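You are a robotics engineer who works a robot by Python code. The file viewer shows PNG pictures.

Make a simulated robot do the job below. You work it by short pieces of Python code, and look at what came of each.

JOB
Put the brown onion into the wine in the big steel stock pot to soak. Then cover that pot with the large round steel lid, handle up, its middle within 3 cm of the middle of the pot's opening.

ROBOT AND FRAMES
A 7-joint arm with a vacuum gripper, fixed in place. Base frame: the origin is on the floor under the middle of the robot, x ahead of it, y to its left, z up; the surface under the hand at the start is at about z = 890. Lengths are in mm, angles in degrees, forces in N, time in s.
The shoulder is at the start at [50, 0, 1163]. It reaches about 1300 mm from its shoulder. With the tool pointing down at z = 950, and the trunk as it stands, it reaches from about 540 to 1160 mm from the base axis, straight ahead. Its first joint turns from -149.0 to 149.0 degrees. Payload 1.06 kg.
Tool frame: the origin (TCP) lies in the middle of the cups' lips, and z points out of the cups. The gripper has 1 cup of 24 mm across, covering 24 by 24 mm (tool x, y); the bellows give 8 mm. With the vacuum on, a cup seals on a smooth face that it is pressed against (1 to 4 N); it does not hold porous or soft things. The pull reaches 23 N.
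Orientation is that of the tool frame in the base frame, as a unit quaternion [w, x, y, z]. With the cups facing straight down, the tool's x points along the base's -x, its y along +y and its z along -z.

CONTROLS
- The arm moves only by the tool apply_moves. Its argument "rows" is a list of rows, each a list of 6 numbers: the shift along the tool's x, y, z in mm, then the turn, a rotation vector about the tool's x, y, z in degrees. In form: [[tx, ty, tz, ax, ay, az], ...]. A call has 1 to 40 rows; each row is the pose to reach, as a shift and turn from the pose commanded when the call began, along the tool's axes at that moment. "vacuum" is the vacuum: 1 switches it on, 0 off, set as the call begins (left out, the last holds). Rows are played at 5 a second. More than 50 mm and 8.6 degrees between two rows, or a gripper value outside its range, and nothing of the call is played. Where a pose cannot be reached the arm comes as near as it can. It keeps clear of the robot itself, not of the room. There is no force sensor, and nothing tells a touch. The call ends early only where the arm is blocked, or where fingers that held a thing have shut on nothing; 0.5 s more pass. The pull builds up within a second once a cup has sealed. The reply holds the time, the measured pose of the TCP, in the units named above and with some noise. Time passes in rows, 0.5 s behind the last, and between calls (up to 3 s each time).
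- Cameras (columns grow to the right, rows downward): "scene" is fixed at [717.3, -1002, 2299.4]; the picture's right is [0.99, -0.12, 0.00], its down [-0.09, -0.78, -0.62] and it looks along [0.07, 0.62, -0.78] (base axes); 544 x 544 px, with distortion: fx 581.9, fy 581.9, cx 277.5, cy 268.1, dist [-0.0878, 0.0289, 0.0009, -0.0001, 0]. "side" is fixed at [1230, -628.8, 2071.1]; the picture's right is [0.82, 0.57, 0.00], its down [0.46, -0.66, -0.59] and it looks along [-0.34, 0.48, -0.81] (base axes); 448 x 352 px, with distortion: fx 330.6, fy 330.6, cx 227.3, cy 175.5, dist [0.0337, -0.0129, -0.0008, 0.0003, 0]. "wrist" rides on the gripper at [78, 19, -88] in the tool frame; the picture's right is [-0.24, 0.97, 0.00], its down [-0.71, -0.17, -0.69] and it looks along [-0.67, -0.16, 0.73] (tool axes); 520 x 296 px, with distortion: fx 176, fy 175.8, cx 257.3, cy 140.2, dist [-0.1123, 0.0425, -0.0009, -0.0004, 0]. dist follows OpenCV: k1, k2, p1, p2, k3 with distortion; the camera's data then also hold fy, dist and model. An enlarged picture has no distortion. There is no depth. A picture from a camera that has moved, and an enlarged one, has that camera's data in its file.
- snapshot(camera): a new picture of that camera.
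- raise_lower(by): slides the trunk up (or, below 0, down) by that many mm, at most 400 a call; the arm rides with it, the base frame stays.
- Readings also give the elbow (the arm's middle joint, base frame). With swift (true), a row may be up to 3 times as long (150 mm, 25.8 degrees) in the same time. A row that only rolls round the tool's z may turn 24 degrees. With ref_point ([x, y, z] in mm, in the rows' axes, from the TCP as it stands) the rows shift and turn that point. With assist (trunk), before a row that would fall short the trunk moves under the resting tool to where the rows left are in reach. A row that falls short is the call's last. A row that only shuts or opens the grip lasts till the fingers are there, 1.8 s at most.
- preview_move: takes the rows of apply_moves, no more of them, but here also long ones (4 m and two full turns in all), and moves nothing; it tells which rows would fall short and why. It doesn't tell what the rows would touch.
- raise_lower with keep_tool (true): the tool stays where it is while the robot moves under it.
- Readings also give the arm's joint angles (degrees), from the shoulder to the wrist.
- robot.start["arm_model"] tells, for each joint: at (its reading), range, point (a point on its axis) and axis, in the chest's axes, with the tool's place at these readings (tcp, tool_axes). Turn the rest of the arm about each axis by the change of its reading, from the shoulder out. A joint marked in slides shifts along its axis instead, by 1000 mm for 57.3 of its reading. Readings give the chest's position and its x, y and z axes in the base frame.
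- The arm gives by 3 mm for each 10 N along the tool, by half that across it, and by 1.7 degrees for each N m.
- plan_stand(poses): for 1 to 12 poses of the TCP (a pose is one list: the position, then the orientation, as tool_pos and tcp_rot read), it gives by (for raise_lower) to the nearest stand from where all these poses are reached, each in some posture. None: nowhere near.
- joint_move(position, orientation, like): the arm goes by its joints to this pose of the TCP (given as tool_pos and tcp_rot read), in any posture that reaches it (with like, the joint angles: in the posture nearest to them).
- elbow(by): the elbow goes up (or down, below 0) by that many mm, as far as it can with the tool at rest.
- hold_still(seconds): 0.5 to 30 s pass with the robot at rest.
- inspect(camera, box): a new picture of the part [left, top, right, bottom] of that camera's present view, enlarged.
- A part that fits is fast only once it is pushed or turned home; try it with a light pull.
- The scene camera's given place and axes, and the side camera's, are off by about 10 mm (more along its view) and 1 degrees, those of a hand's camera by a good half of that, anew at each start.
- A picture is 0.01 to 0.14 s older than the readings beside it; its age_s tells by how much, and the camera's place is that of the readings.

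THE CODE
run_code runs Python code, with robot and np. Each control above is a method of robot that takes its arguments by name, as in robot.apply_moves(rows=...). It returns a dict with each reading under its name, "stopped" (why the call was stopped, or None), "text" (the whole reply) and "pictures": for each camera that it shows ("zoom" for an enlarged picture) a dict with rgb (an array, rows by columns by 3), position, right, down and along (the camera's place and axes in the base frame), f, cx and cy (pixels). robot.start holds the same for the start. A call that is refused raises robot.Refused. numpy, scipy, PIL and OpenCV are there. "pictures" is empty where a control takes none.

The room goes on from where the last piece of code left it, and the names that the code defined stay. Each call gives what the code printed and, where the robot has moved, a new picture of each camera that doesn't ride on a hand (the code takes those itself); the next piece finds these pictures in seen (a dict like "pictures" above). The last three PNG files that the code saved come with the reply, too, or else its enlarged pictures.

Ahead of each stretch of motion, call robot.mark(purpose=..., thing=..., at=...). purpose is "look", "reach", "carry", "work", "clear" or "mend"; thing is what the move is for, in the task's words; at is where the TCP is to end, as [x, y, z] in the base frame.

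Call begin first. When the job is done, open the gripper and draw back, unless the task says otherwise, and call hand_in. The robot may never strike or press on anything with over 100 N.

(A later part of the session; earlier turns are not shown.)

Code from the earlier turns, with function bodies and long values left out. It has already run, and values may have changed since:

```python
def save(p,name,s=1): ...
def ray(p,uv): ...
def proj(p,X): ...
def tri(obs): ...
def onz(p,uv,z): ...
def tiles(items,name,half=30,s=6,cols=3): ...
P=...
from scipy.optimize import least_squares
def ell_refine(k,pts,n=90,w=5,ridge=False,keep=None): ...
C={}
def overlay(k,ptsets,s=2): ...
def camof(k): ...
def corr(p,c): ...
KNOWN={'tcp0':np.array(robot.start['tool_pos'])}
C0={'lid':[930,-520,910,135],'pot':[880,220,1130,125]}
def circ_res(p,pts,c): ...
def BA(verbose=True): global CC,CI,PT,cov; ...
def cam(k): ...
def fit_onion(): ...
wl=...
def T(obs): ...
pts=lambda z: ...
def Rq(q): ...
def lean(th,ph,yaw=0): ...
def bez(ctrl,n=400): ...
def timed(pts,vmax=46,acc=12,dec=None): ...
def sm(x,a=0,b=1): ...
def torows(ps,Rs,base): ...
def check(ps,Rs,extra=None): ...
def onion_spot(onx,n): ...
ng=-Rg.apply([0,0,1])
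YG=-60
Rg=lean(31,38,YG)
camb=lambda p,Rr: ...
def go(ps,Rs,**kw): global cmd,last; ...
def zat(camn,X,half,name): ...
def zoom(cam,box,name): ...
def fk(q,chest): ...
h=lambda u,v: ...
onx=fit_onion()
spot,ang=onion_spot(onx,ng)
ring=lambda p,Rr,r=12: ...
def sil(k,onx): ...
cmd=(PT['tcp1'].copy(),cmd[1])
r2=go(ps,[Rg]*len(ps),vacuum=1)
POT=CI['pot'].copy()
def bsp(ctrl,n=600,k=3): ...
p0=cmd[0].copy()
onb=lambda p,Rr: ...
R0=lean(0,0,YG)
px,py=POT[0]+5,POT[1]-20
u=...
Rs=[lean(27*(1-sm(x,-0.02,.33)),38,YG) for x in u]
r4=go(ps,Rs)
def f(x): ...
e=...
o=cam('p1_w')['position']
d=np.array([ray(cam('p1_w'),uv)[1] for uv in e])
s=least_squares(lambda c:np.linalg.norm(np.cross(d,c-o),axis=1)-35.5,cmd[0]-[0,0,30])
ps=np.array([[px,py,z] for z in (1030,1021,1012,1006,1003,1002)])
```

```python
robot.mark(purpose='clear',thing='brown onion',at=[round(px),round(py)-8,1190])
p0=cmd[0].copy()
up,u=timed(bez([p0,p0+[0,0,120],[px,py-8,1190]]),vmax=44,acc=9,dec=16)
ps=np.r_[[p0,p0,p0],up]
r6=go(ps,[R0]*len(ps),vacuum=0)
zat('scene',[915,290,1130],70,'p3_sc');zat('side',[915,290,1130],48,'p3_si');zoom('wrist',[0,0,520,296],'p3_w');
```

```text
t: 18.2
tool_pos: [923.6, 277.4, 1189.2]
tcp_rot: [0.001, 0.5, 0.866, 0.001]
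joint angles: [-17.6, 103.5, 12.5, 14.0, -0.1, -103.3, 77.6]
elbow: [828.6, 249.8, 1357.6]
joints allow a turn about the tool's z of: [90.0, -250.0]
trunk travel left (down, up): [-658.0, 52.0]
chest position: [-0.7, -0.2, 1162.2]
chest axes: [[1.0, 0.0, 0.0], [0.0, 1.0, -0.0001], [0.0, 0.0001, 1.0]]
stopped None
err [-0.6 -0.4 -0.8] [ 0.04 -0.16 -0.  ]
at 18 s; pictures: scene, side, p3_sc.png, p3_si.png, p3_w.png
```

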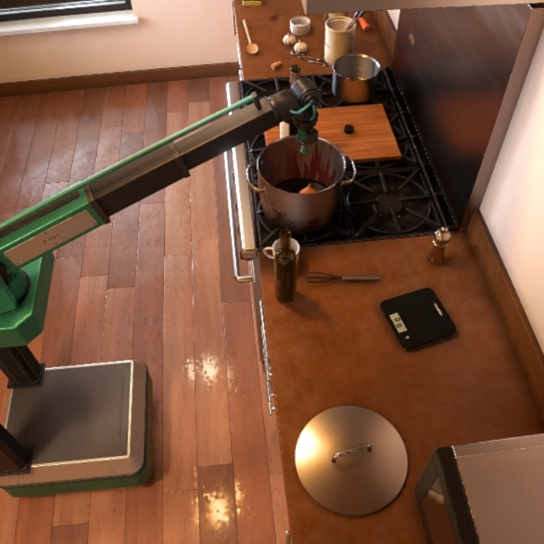

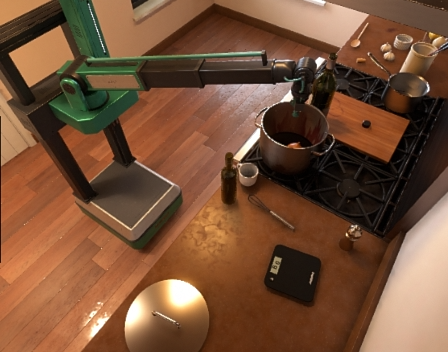

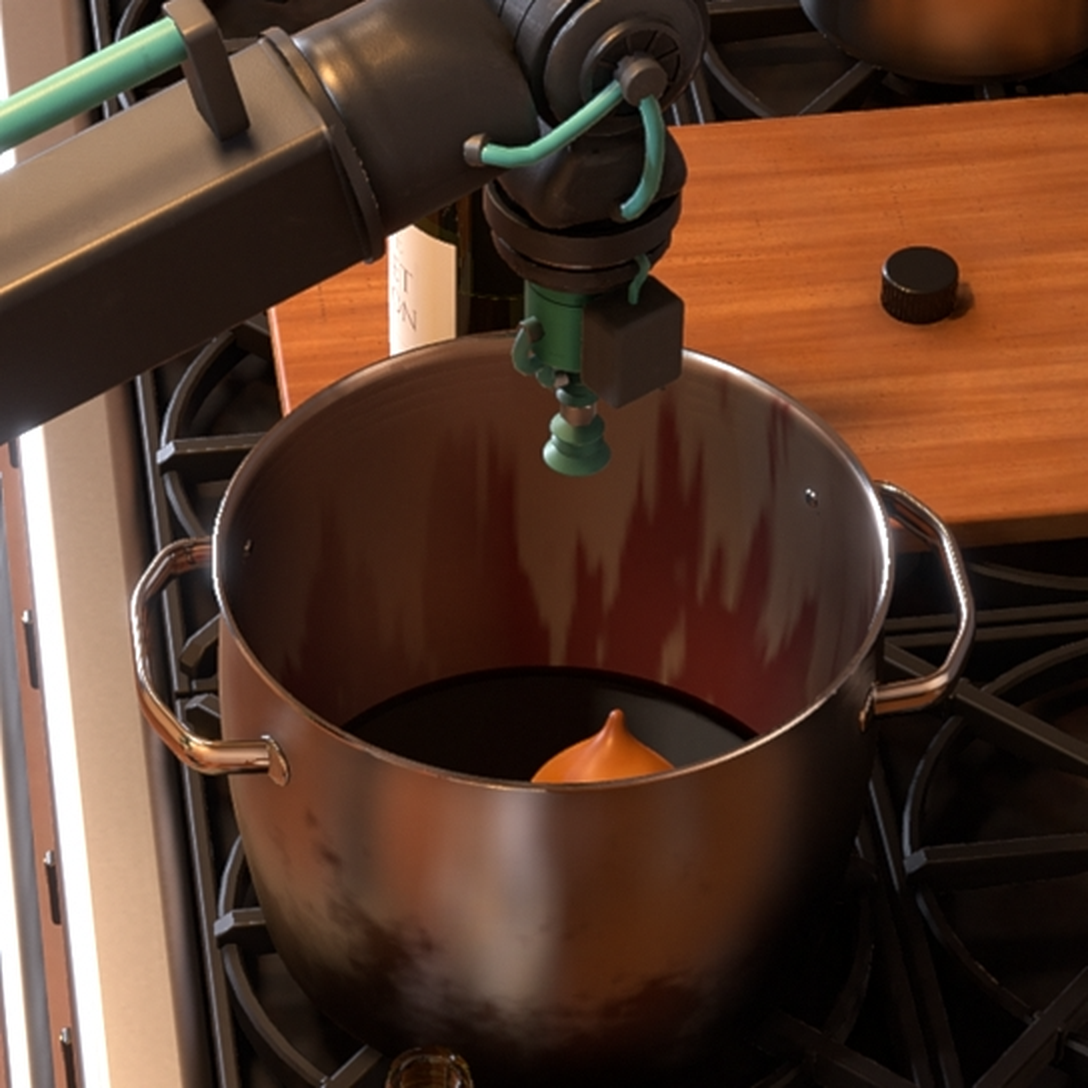

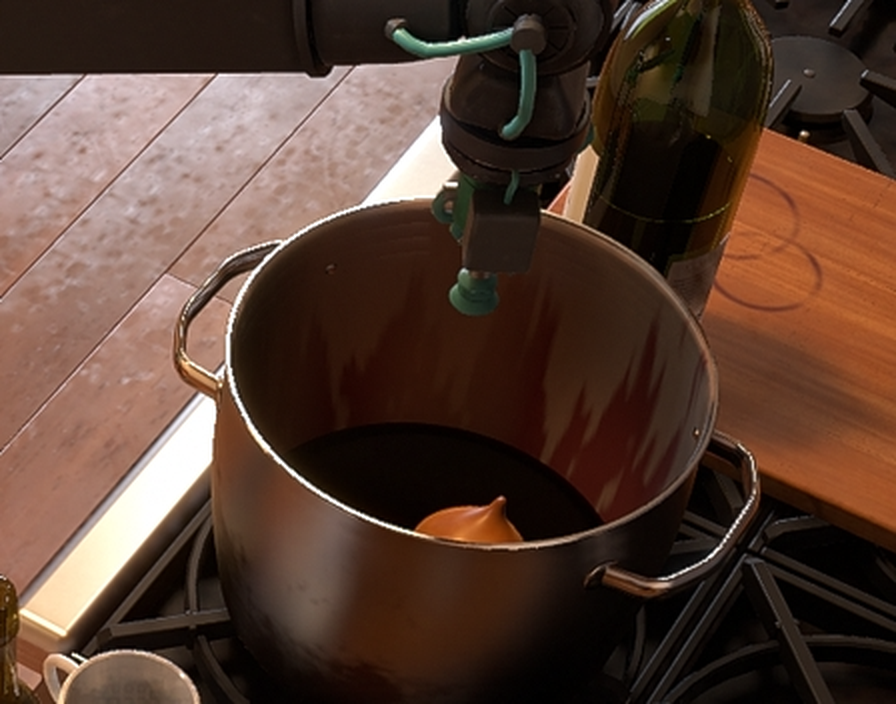

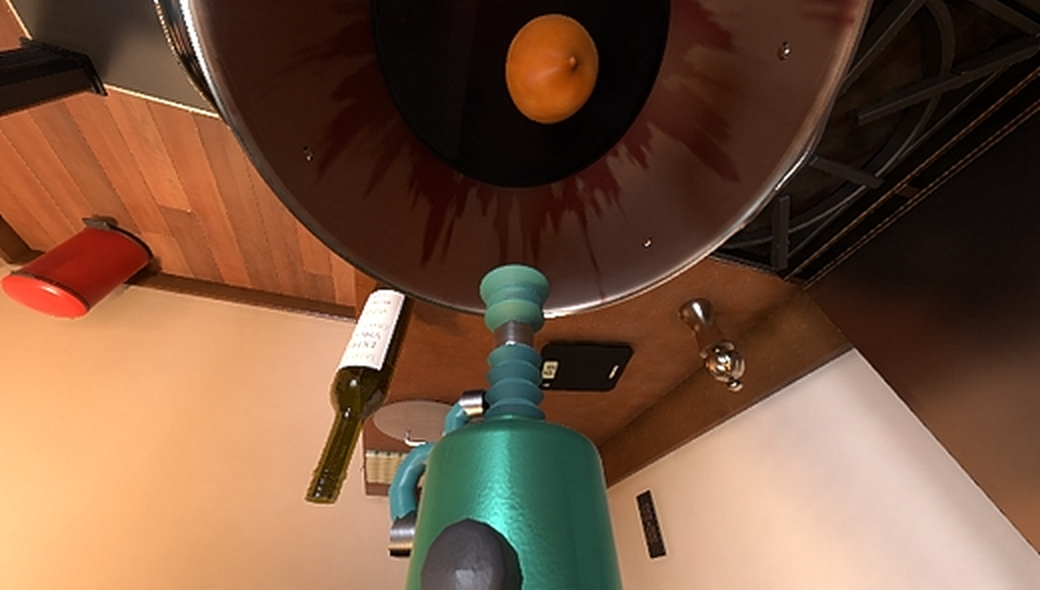

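```python
KNOWN['tcp2']=(np.array(r6['tool_pos'])+cmd[0])/2
P['tcp2']=[('p3_sc',h(576.5,454)),('p3_si',h(473.5,298)),('p3_w',h(513,284))]
print([proj(cam(k),KNOWN['tcp2']).round(1) for k,_ in P['tcp2']],P['tcp2'])
P['riv1']=[('p3_sc',h(811,498)),('p3_si',h(697,433)),('p3_w',h(785,51)),('pot_w',h(673,449))]
BA()
for k,n in zip(('p3_w','p3_sc'),'ab'):
    c=CI['pot'];overlay(k,[(proj(cam(k),[np.r_[c[:2]+c[3]*np.array([np.cos(a),np.sin(a)]),c[2]] for a in np.linspace(0,6.28,80)]),'cyan')]).save(n+'.png')
hd=PT['hf2']-PT['hf1'];hd[2]=0;hd/=np.linalg.norm(hd);side=np.array([hd[1],-hd[0],0])
LC=np.r_[CI['lid'][:2],937.];gl=LC+20*side;print(gl)
p0=cmd[0].copy();pl=gl+[0,0,50]
ps,u=timed(bsp([p0,p0+[0,-70,25],[930,-40,1225],[933,-400,1190],pl+[0,0,90],pl]),vmax=47,acc=14,dec=10)
Rl=lean(1.5,np.degrees(np.arctan2(side[1],side[0])),YG)
Rs=[lean(1.5*x,np.degrees(np.arctan2(side[1],side[0])),YG) for x in u]
check(ps,Rs,camb)
print(robot.preview_move(rows=torows(list(ps)+[gl-[0,0,5]],Rs+[Rl],cmd))['text'])
```

```text
[array([[287.4, 227.2]]), array([[237. , 148.3]]), array([[257.3, 143. ]])] [('p3_sc', (288.0, 226.75)), ('p3_si', (236.5, 148.75)), ('p3_w', (256.25, 141.75))]
tcp0 [ 854.   393.5 1399.9] [np.float64(0.8), np.float64(1.5), np.float64(0.4)]
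tip [ 950.6 -277.6  992.4] [np.float64(0.3), np.float64(0.5), np.float64(0.7), np.float64(0.6)]
d1 [1109.2 -143.1  935.3] [np.float64(0.5), np.float64(0.5), np.float64(0.1)]
d2 [1132.3 -137.7  935.2] [np.float64(0.2), np.float64(0.2), np.float64(0.1)]
d3 [1145.7 -195.8  935.1] [np.float64(0.2), np.float64(0.6), np.float64(0.3)]
d4 [1122.7 -201.2  935. ] [np.float64(0.4), np.float64(0.5), np.float64(0.1)]
wh1 [1004.5    8.4  927.4] [np.float64(0.6), np.float64(0.6), np.float64(1.0)]
wh2 [1113.2   -3.3  924.6] [np.float64(0.5), np.float64(1.6), np.float64(1.1)]
oil [ 831.7  -28.6 1196.1] [np.float64(0.2), np.float64(0.2), np.float64(0.2)]
wine [ 931.   535.3 1299.4] [np.float64(0.6), np.float64(0.8), np.float64(0.3)]
bc1 [1300.   789.8  948.9] [np.float64(0.3), np.float64(0.2), np.float64(0.1)]
bc2 [1298.6  489.1  948.8] [np.float64(0.8), np.float64(0.7), np.float64(0.2)]
cap [1140.7  638.2  970.3] [np.float64(0.2), np.float64(0.2)]
hf1 [ 885.9 -531.4  936. ] [np.float64(0.2), np.float64(1.0), np.float64(0.7), np.float64(0.0)]
hf2 [ 974.2 -516.   936.1] [np.float64(0.2), np.float64(0.2), np.float64(0.3), np.float64(0.4)]
tcp1 [ 992.8 -247.4 1006.5] [np.float64(0.5), np.float64(0.3), np.float64(0.3)]
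tcp2 [ 923.6  277.7 1189.3] [np.float64(0.8), np.float64(0.5), np.float64(0.8)]
riv1 [1035.6  366.3 1079.4] [np.float64(0.6), np.float64(0.5), np.float64(0.7), np.float64(0.8)]
lid lid_sc 90 0.1 0.12
lid lid_si 63 -0.13 0.21
lid lid_w 79 -0.01 0.28
lid g3_w 11 0.14 1.05
pot pot_sc 68 -0.07 0.88
pot pot_si 75 0.01 0.74
pot pot_w 81 0.09 1.27
{'sc': array([ 2.11,  1.28,  9.46, -0.46, -0.93,  0.19]), 'si': array([-0.97, -4.49, 16.02, -0.09,  0.58,  0.39]), 'w': array([ 0.63, -5.88,  2.01, -0.3 ,  0.  , -0.14])}
{'lid': (array([ 929.9, -523.6,  924.4,  133.8]), array([0.8, 1.2, 0.9, 0.3])), 'pot': (array([ 919. ,  305.8, 1118.1,  130.5]), array([0.7, 0.7, 0.9, 0.3]))}
sd tip [0.8 1.  1. ]
[ 933.37022418 -543.2695489   937.        ]
[ 924.  270. 1193.] pitch 103.7 L 942 {'oil': 238, 'wine': 139, 'rim': 103}
[ 924.  250. 1198.] pitch 104.1 L 938 {'oil': 228, 'wine': 160, 'rim': 92}
[ 925.  216. 1205.] pitch 104.6 L 931 {'oil': 208, 'wine': 193, 'rim': 79}
[ 925.  171. 1211.] pitch 105.1 L 924 {'oil': 172, 'wine': 237, 'rim': 76}
[ 926.  125. 1215.] pitch 105.5 L 918 {'oil': 138, 'wine': 282, 'rim': 92}
[ 927.   79. 1217.] pitch 105.7 L 915 {'oil': 108, 'wine': 326, 'rim': 120}
[ 928.   33. 1218.] pitch 105.8 L 913 {'oil': 86, 'wine': 370, 'rim': 156}
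[ 929.  -13. 1217.] pitch 105.8 L 913 {'oil': 73, 'wine': 415, 'rim': 185}
[ 929.  -59. 1216.] pitch 105.7 L 915 {'oil': 76, 'wine': 460, 'rim': 211}
[ 930. -105. 1214.] pitch 105.6 L 920 {'oil': 90, 'wine': 504, 'rim': 241}
[ 931. -151. 1211.] pitch 105.3 L 926 {'oil': 101, 'wine': 549, 'rim': 275}
[ 931. -197. 1206.] pitch 104.9 L 934 {'oil': 118, 'wine': 593, 'rim': 311}
[ 932. -243. 1200.] pitch 104.5 L 944 {'oil': 144, 'wine': 638, 'rim': 348}
[ 932. -288. 1192.] pitch 103.8 L 955 {'oil': 175, 'wine': 682, 'rim': 386}
[ 932. -333. 1181.] pitch 103.1 L 968 {'oil': 210, 'wine': 725, 'rim': 424}
[ 933. -377. 1167.] pitch 102.2 L 982 {'oil': 245, 'wine': 754, 'rim': 462}
[ 933. -420. 1150.] pitch 101.0 L 996 {'oil': 265, 'wine': 776, 'rim': 492}
[ 933. -460. 1127.] pitch 99.7 L 1010 {'oil': 284, 'wine': 794, 'rim': 509}
[ 933. -496. 1098.] pitch 98.0 L 1024 {'oil': 300, 'wine': 810, 'rim': 523}
[ 933. -523. 1064.] pitch 96.1 L 1034 {'oil': 308, 'wine': 822, 'rim': 532}
[ 933. -537. 1032.] pitch 94.4 L 1039 {'oil': 311, 'wine': 828, 'rim': 536}
[ 933. -542. 1008.] pitch 93.1 L 1040 {'oil': 311, 'wine': 831, 'rim': 537}
[ 933. -543.  993.] pitch 92.2 L 1041 {'oil': 310, 'wine': 832, 'rim': 536}
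[ 933. -543.  987.] pitch 91.9 L 1041 {'oil': 310, 'wine': 832, 'rim': 536}
every row is in reach
at 18 s; pictures: scene, side, a.png, b.png
```

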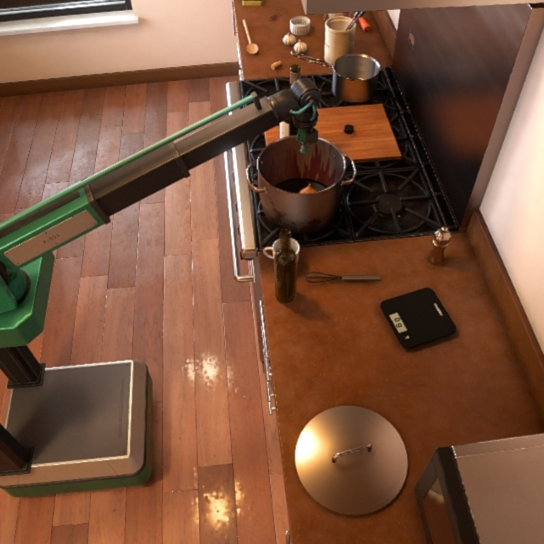

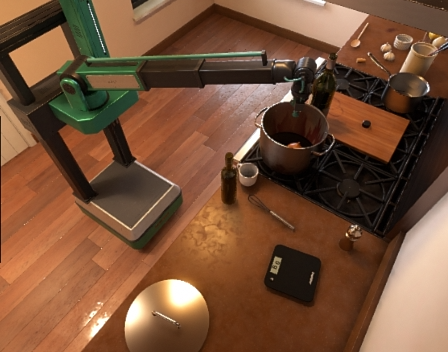

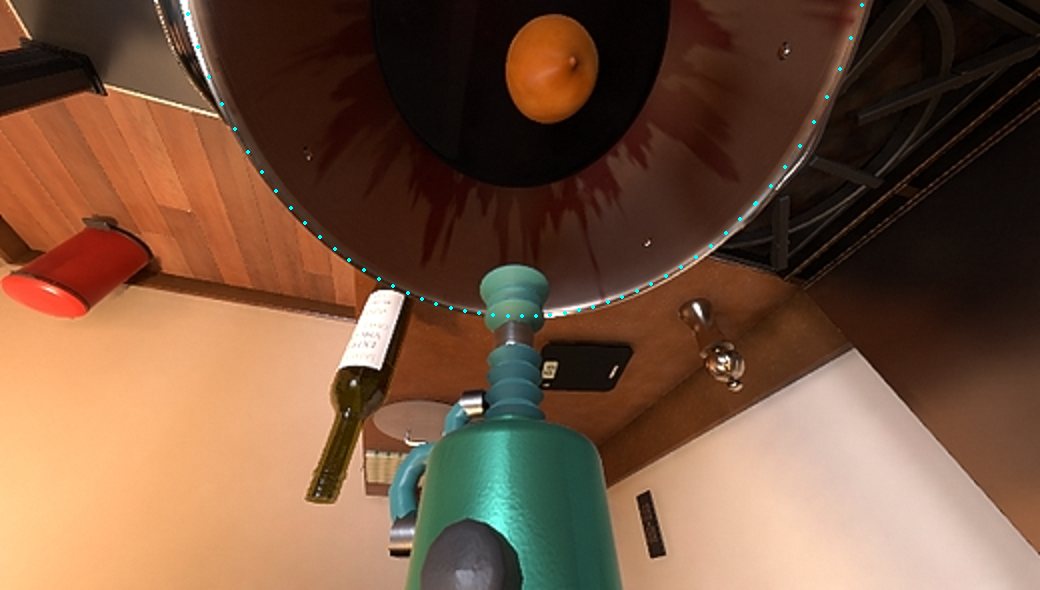

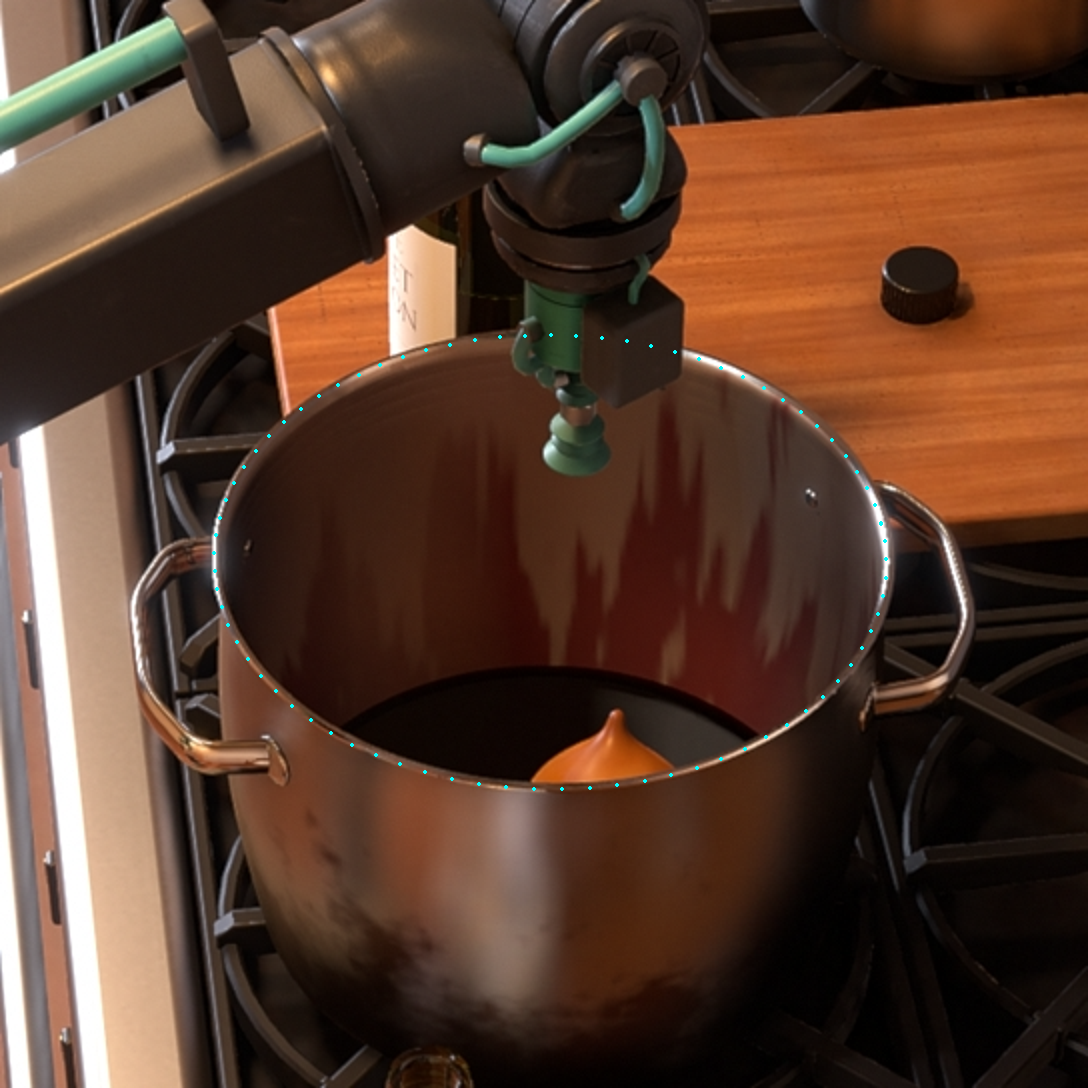

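```python
robot.mark(purpose='reach',thing='large round steel lid',at=gl.round(1).tolist())
r7=go(ps,Rs)
zat('scene',LC+[0,0,30],42,'l1_sc');zat('side',LC+[0,0,30],28,'l1_si');zoom('wrist',[110,0,410,170],'l1_w')
for k in('l1_sc','l1_si','l1_w'):print(k,(2*proj(cam(k),[r7['tool_pos'],PT['hf1'],PT['hf2']])+.5).round(1).tolist())
print('microwave corner',onz(cam('lid_sc'),(508,380),920))
```

```text
t: 23.4
tool_pos: [933.0, -544.3, 985.4]
tcp_rot: [-0.008, 0.499, 0.866, 0.009]
joint angles: [31.8, 90.9, 15.5, 16.6, 1.1, -91.8, 28.2]
elbow: [851.5, -494.7, 1178.3]
joints allow a turn about the tool's z of: [140.0, -200.0]
trunk travel left (down, up): [-658.0, 52.0]
chest position: [-0.8, -0.3, 1162.2]
chest axes: [[1.0, 0.0, 0.0001], [0.0, 1.0, 0.0], [-0.0001, 0.0, 1.0]]
stopped None
err [-0.4 -1.  -1.6] [-0.13  0.02  0.1 ]
l1_sc [[597.0, 623.0], [309.9, 679.2], [758.6, 544.5]]
l1_si [[398.8, 420.9], [322.1, 307.2], [631.3, 464.6]]
l1_w [[508.7, 497.8], [336.6, 279.9], [695.8, 320.2]]
microwave corner [1063.43380425 -613.90712791  920.        ]
at 24 s; pictures: scene, side, l1_sc.png, l1_si.png, l1_w.png
```

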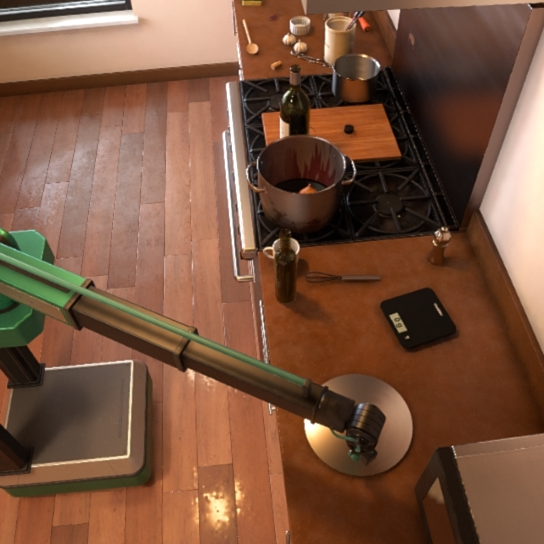

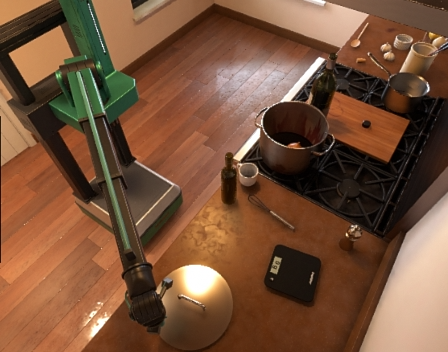

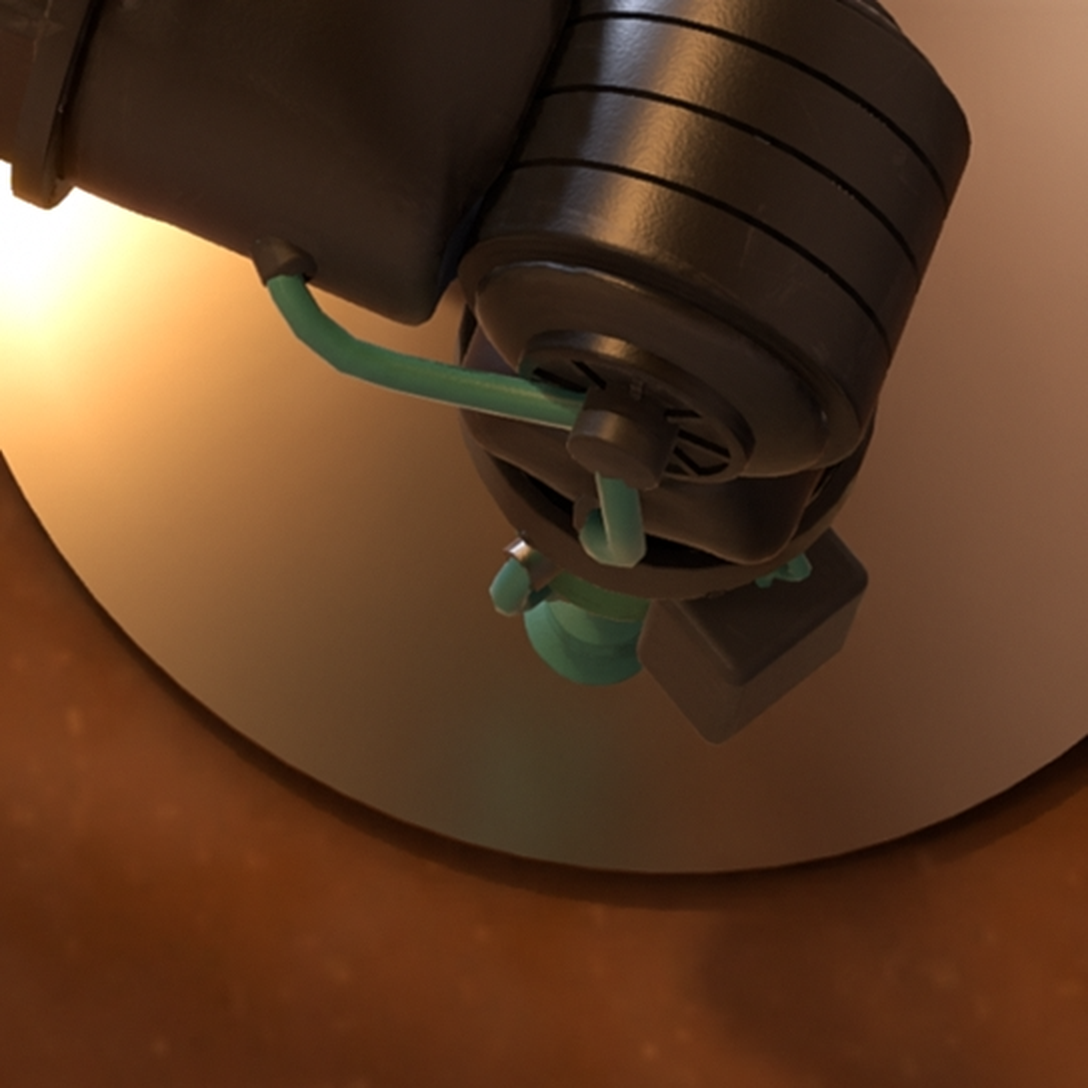

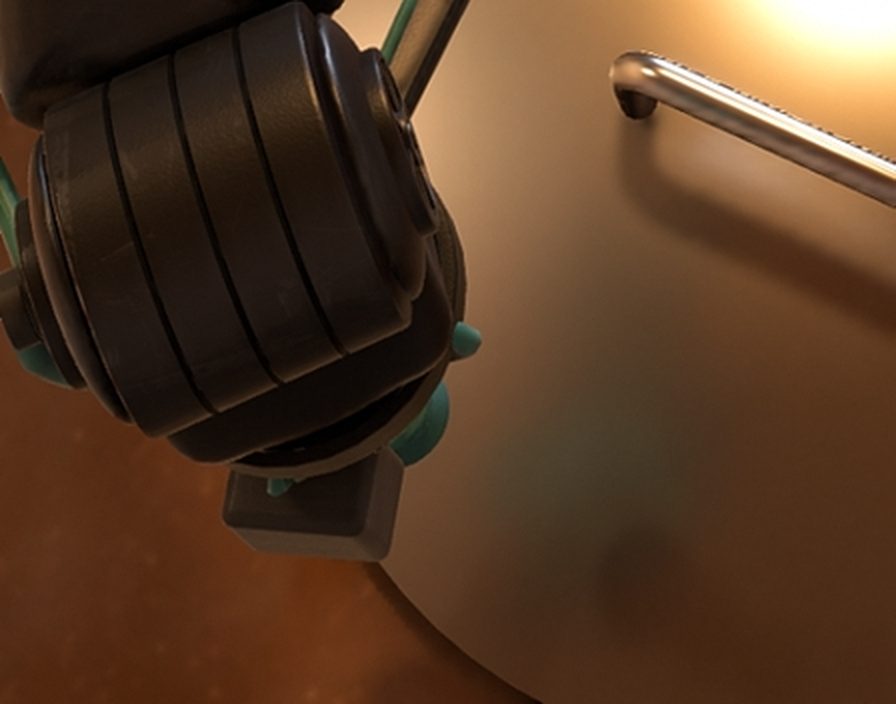

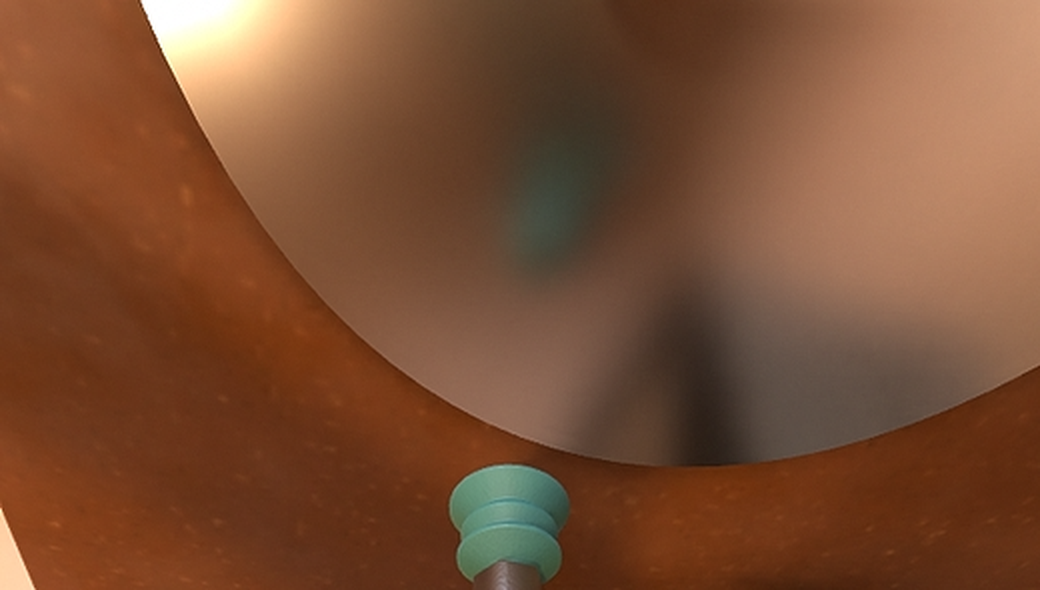

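```python
zoom('scene',[290,360,425,495],'n_sc');zoom('side',[140,257,250,352],'n_si');zoom('wrist',[0,0,520,296],'n_w');
```

```text
at 24 s; pictures: n_sc.png, n_si.png, n_w.png
```

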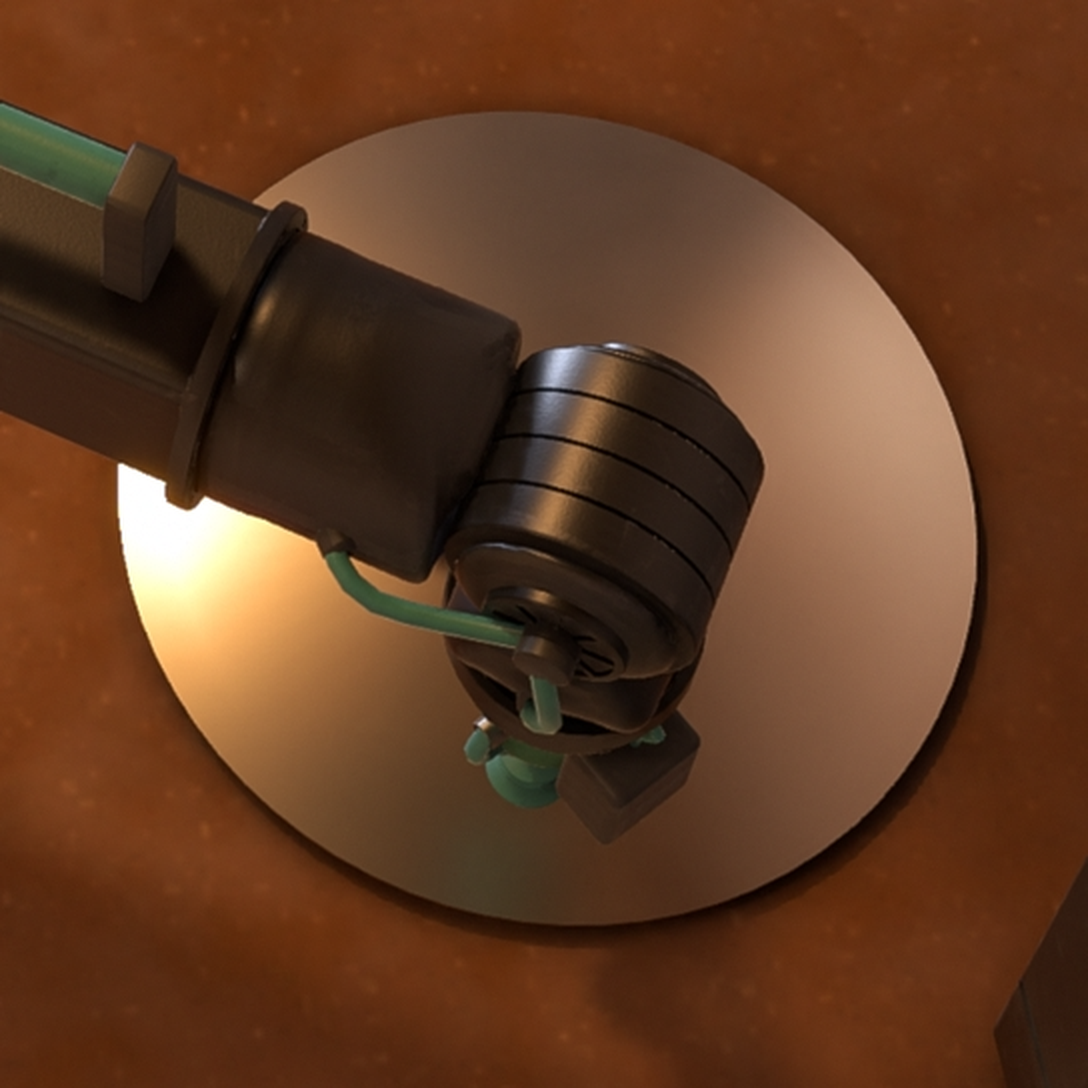

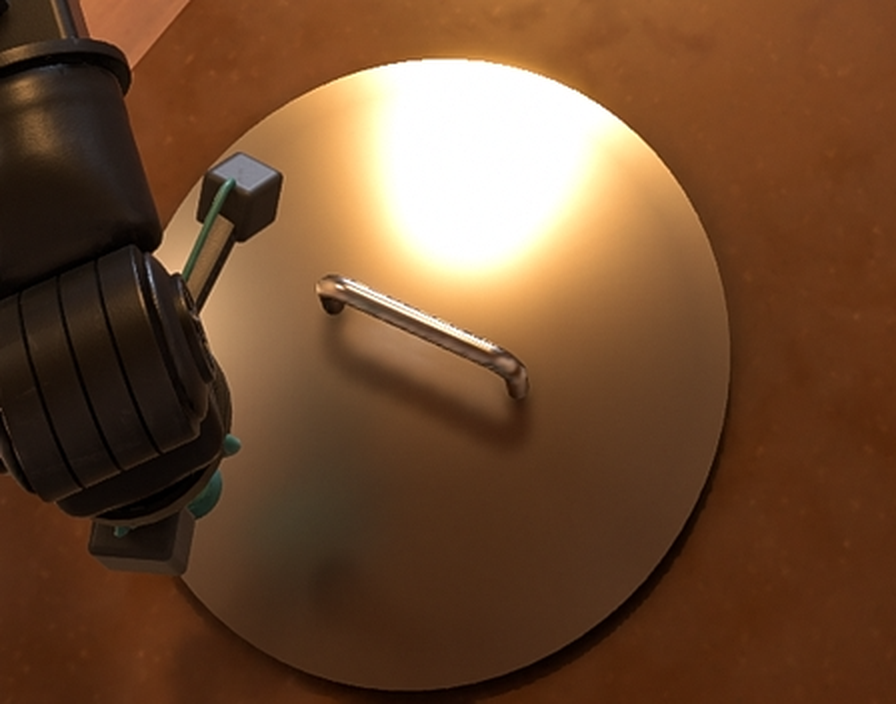

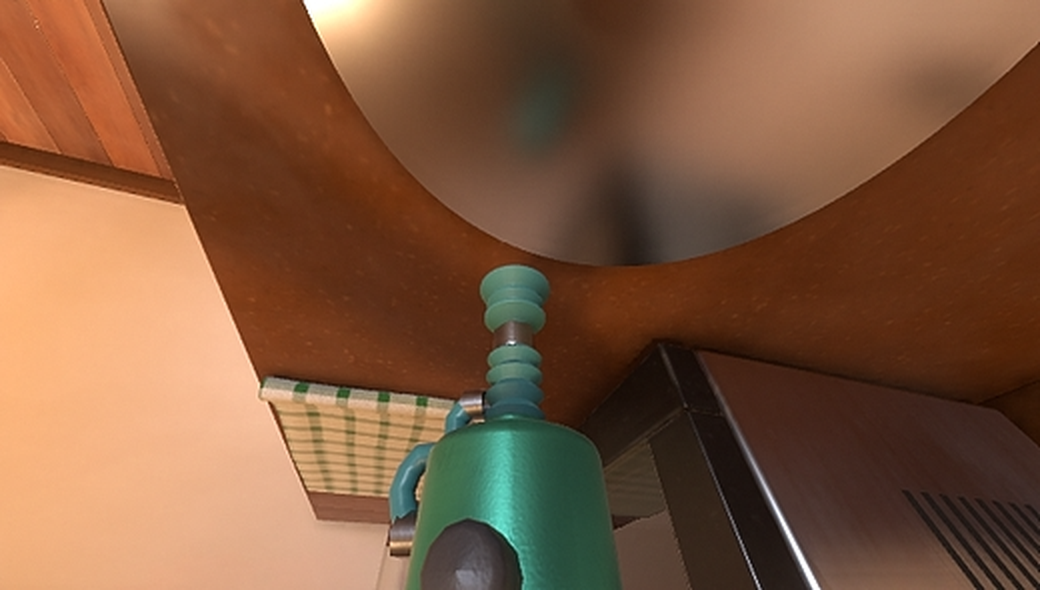

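```python
C['lid2']=[('n_sc',ell_refine('n_sc',[h(520,111),h(118,500),h(570,925),h(977,550),h(260,790),h(850,250),h(300,168),h(860,820)],w=4,keep=lambda q:not(q[0]<140 and q[1]<240))),
('n_si',ell_refine('n_si',[h(450,59),h(730,360),h(420,689),h(200,600),h(640,590),h(650,150),h(270,115)],w=4,keep=lambda q:not(q[0]<125 and q[1]<295))),
('n_w',np.array([h(306,10),h(352,100),h(430,192),h(530,250),h(615,266),h(720,252),h(850,192),h(950,120),h(1030,50)]))]
C0['lid2']=[960,-440,924,134]
KNOWN['tcp3']=(np.array(r7['tool_pos'])+cmd[0])/2
P['tcp3']=[('l1_sc',h(595,619)),('l1_w',h(509,501))]
BA(False)
for k,pts in C['lid2']:
    s=least_squares(lambda x:circ_res(cam(k),pts,[*x,*CI['lid'][2:]]),[960,-440]);print(k,s.x.round(1),s.fun.std().round(2))
f1=onz(cam('n_si'),h(333,304),936);f2=onz(cam('n_si'),h(517,389),936);print(f1,f2,(f1+f2)/2,np.linalg.norm(f2-f1),np.degrees(np.arctan2(*(f2-f1)[1::-1])))
b1=onz(cam('n_si'),h(360,294.5),967.3);b2=onz(cam('n_si'),h(480,351),967.3);print(b1,b2,np.degrees(np.arctan2(*(b2-b1)[1::-1])))
print(PT['tcp3'],cmd[0])
```

```text
{'sc': array([ 2.96,  1.26,  8.87, -0.46, -0.96,  0.17]), 'si': array([-0.46, -4.76, 15.17, -0.11,  0.55,  0.36]), 'w': array([ 0.62, -5.85,  1.61, -0.29,  0.03, -0.16])}
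{'lid': (array([ 930.2, -523.7,  924.3,  133.9]), array([0.7, 0.8, 0.6, 0.2])), 'pot': (array([ 918.8,  305.9, 1118.1,  130.6]), array([0.7, 0.7, 0.8, 0.2])), 'lid2': (array([ 964.4, -438.2,  926. ,  133.8]), array([0.7, 0.6, 0.8, 0.3]))}
sd tip [0.7 0.8 0.9]
n_sc [ 964.4 -437.7] 0.1
n_si [ 964.1 -437.7] 0.15
n_w [ 965.7 -440. ] 0.69
[ 919.9225583  -446.83901255  936.        ] [1008.54987017 -429.7698965   936.        ] [ 964.23621423 -438.30445453  936.        ] 90.25605316778179 10.901362572757925
[ 935.41035779 -441.94547123  967.3       ] [ 992.27512672 -431.49629291  967.3       ] 10.412223054361348
[ 933.0984349  -544.01409817  986.34969687] [ 933.37022418 -543.2695489   987.        ]
at 24 s; pictures: none, as the robot has not moved
```

```python
az=np.radians(10.7);hd=np.array([np.cos(az),np.sin(az),0]);side=np.array([hd[1],-hd[0],0])
LC=np.array([964.3,-438.2,937.3]);gl=LC+19*side
cmd=(PT['tcp3'].copy(),cmd[1])
robot.mark(purpose='reach',thing='large round steel lid',at=gl.round(1).tolist())
p0=cmd[0].copy();pl=gl+[0,0,13]+1*side
ps,u=timed(bez([p0,gl+10*side+[0,0,48],pl]),vmax=40,acc=12,dec=7)
print(ps.round(1))
r8=go(ps,[Rl]*len(ps))
zat('scene',LC+[0,0,10],66,'l2_sc');zat('side',LC+[0,0,30],28,'l2_si');zoom('wrist',[110,20,410,190],'l2_w')
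for k in('l2_si','l2_w'):
    overlay(k,[(proj(cam(k),[f1,f2]+[LC+[0,0,30]+hd*t for t in np.linspace(-35,35,8)]),'cyan'),(proj(cam(k),ring(gl,Rl)),'yellow')]).save(k+'.png')
```

```text
[[ 935.7 -538.5  986.2]
 [ 943.2 -522.4  985.3]
 [ 954.4 -497.5  981.3]
 [ 962.9 -476.7  973.3]
 [ 967.2 -464.   962.8]
 [ 968.1 -458.9  953.8]
 [ 968.  -457.9  950.3]]
t: 25.4
tool_pos: [968.9, -456.5, 949.7]
tcp_rot: [-0.008, 0.499, 0.866, 0.009]
joint angles: [26.6, 88.9, 15.2, 16.3, 1.2, -89.7, 33.3]
elbow: [880.5, -416.9, 1142.2]
joints allow a turn about the tool's z of: [130.0, -200.0]
trunk travel left (down, up): [-658.0, 52.0]
chest position: [-0.7, -0.3, 1162.2]
chest axes: [[1.0, 0.0, 0.0], [0.0, 1.0, 0.0], [0.0, 0.0, 1.0]]
stopped None
err [ 0.9  1.4 -0.6] [-0.13  0.02  0.1 ]
at 25 s; pictures: scene, side, l2_sc.png, l2_si.png, l2_w.png
```

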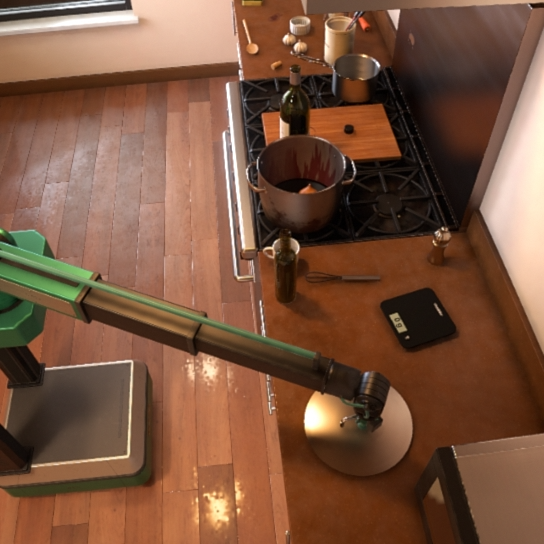

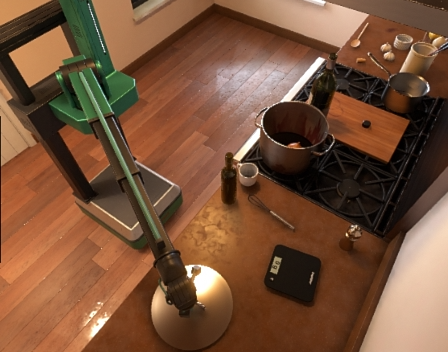

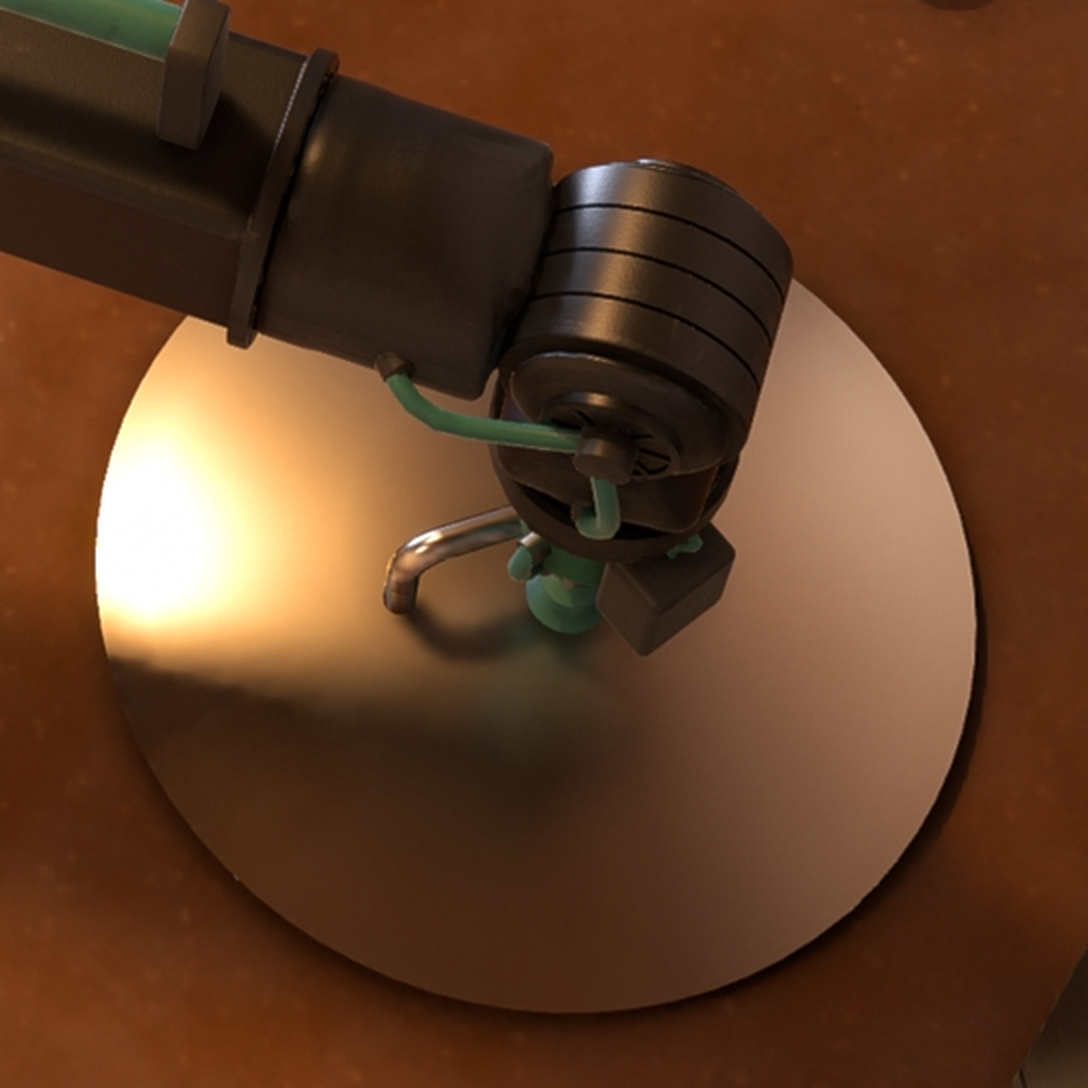

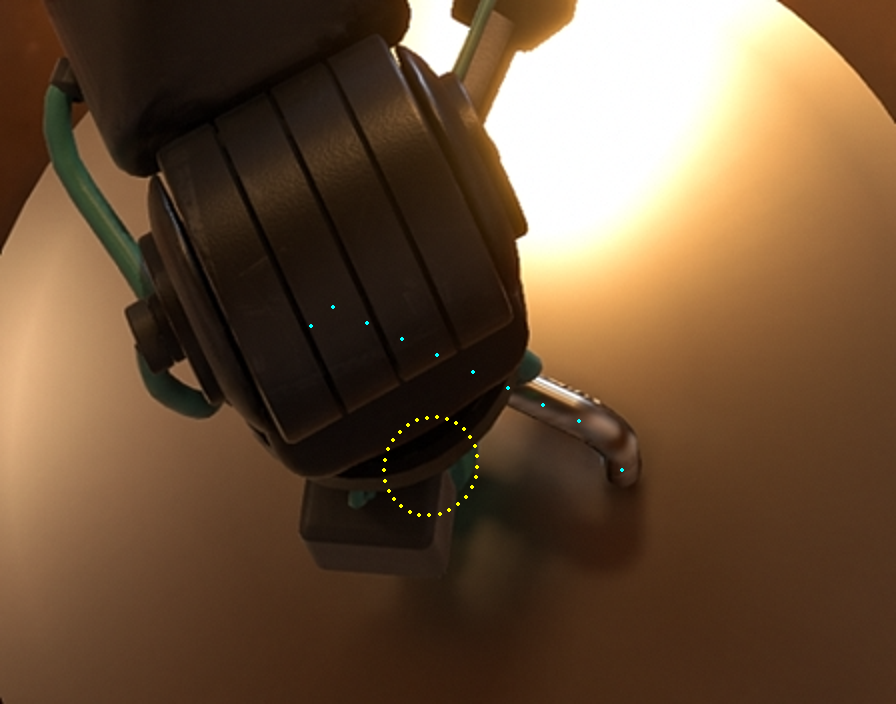

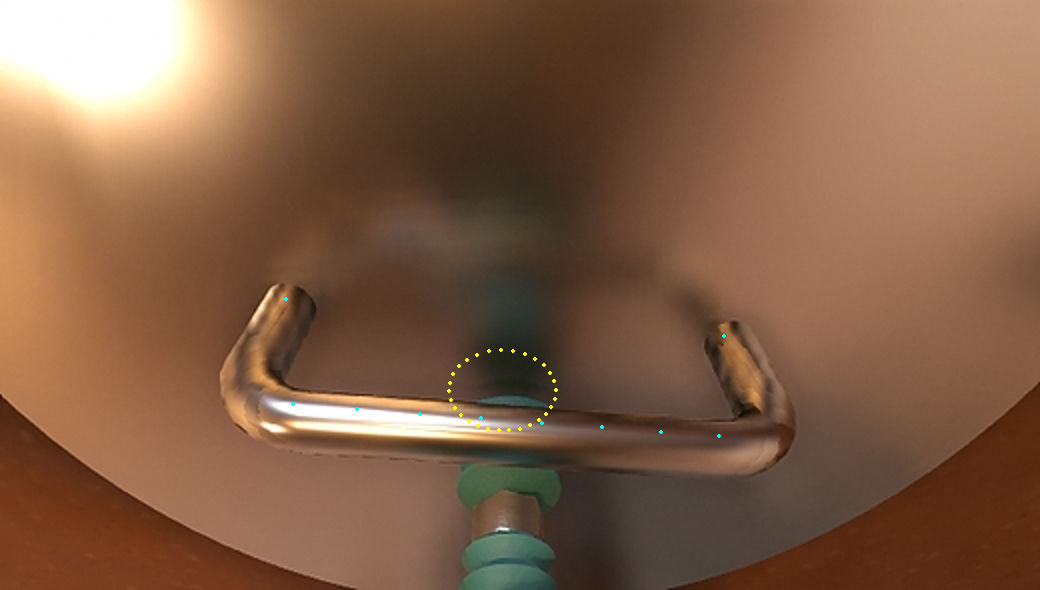

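```python
p0=cmd[0].copy();tgt=gl+[-0.7,-0.3,-4.3]
ps=np.array([p0+(tgt-p0)*t for t in (.25,.58,.83,1,1,1)])
r9=go(ps,[Rl]*len(ps),vacuum=1)
zat('scene',LC+[0,0,10],40,'l3_sc');zoom('wrist',[110,20,410,190],'l3_w');
```

```text
t: 26.9
tool_pos: [969.5, -457.0, 935.8]
tcp_rot: [-0.008, 0.499, 0.866, 0.011]
joint angles: [26.7, 88.1, 15.2, 16.3, 1.3, -89.0, 33.3]
elbow: [877.7, -418.0, 1128.6]
joints allow a turn about the tool's z of: [130.0, -200.0]
trunk travel left (down, up): [-658.0, 52.0]
chest position: [-1.2, -0.1, 1162.2]
chest axes: [[1.0, 0.0, 0.0004], [0.0, 1.0, -0.0002], [-0.0004, 0.0002, 1.0]]
stopped None
err [2.4 0.2 2.8] [ 0.07 -0.09  0.1 ]
at 27 s; pictures: scene, side, l3_sc.png, l3_w.png
```

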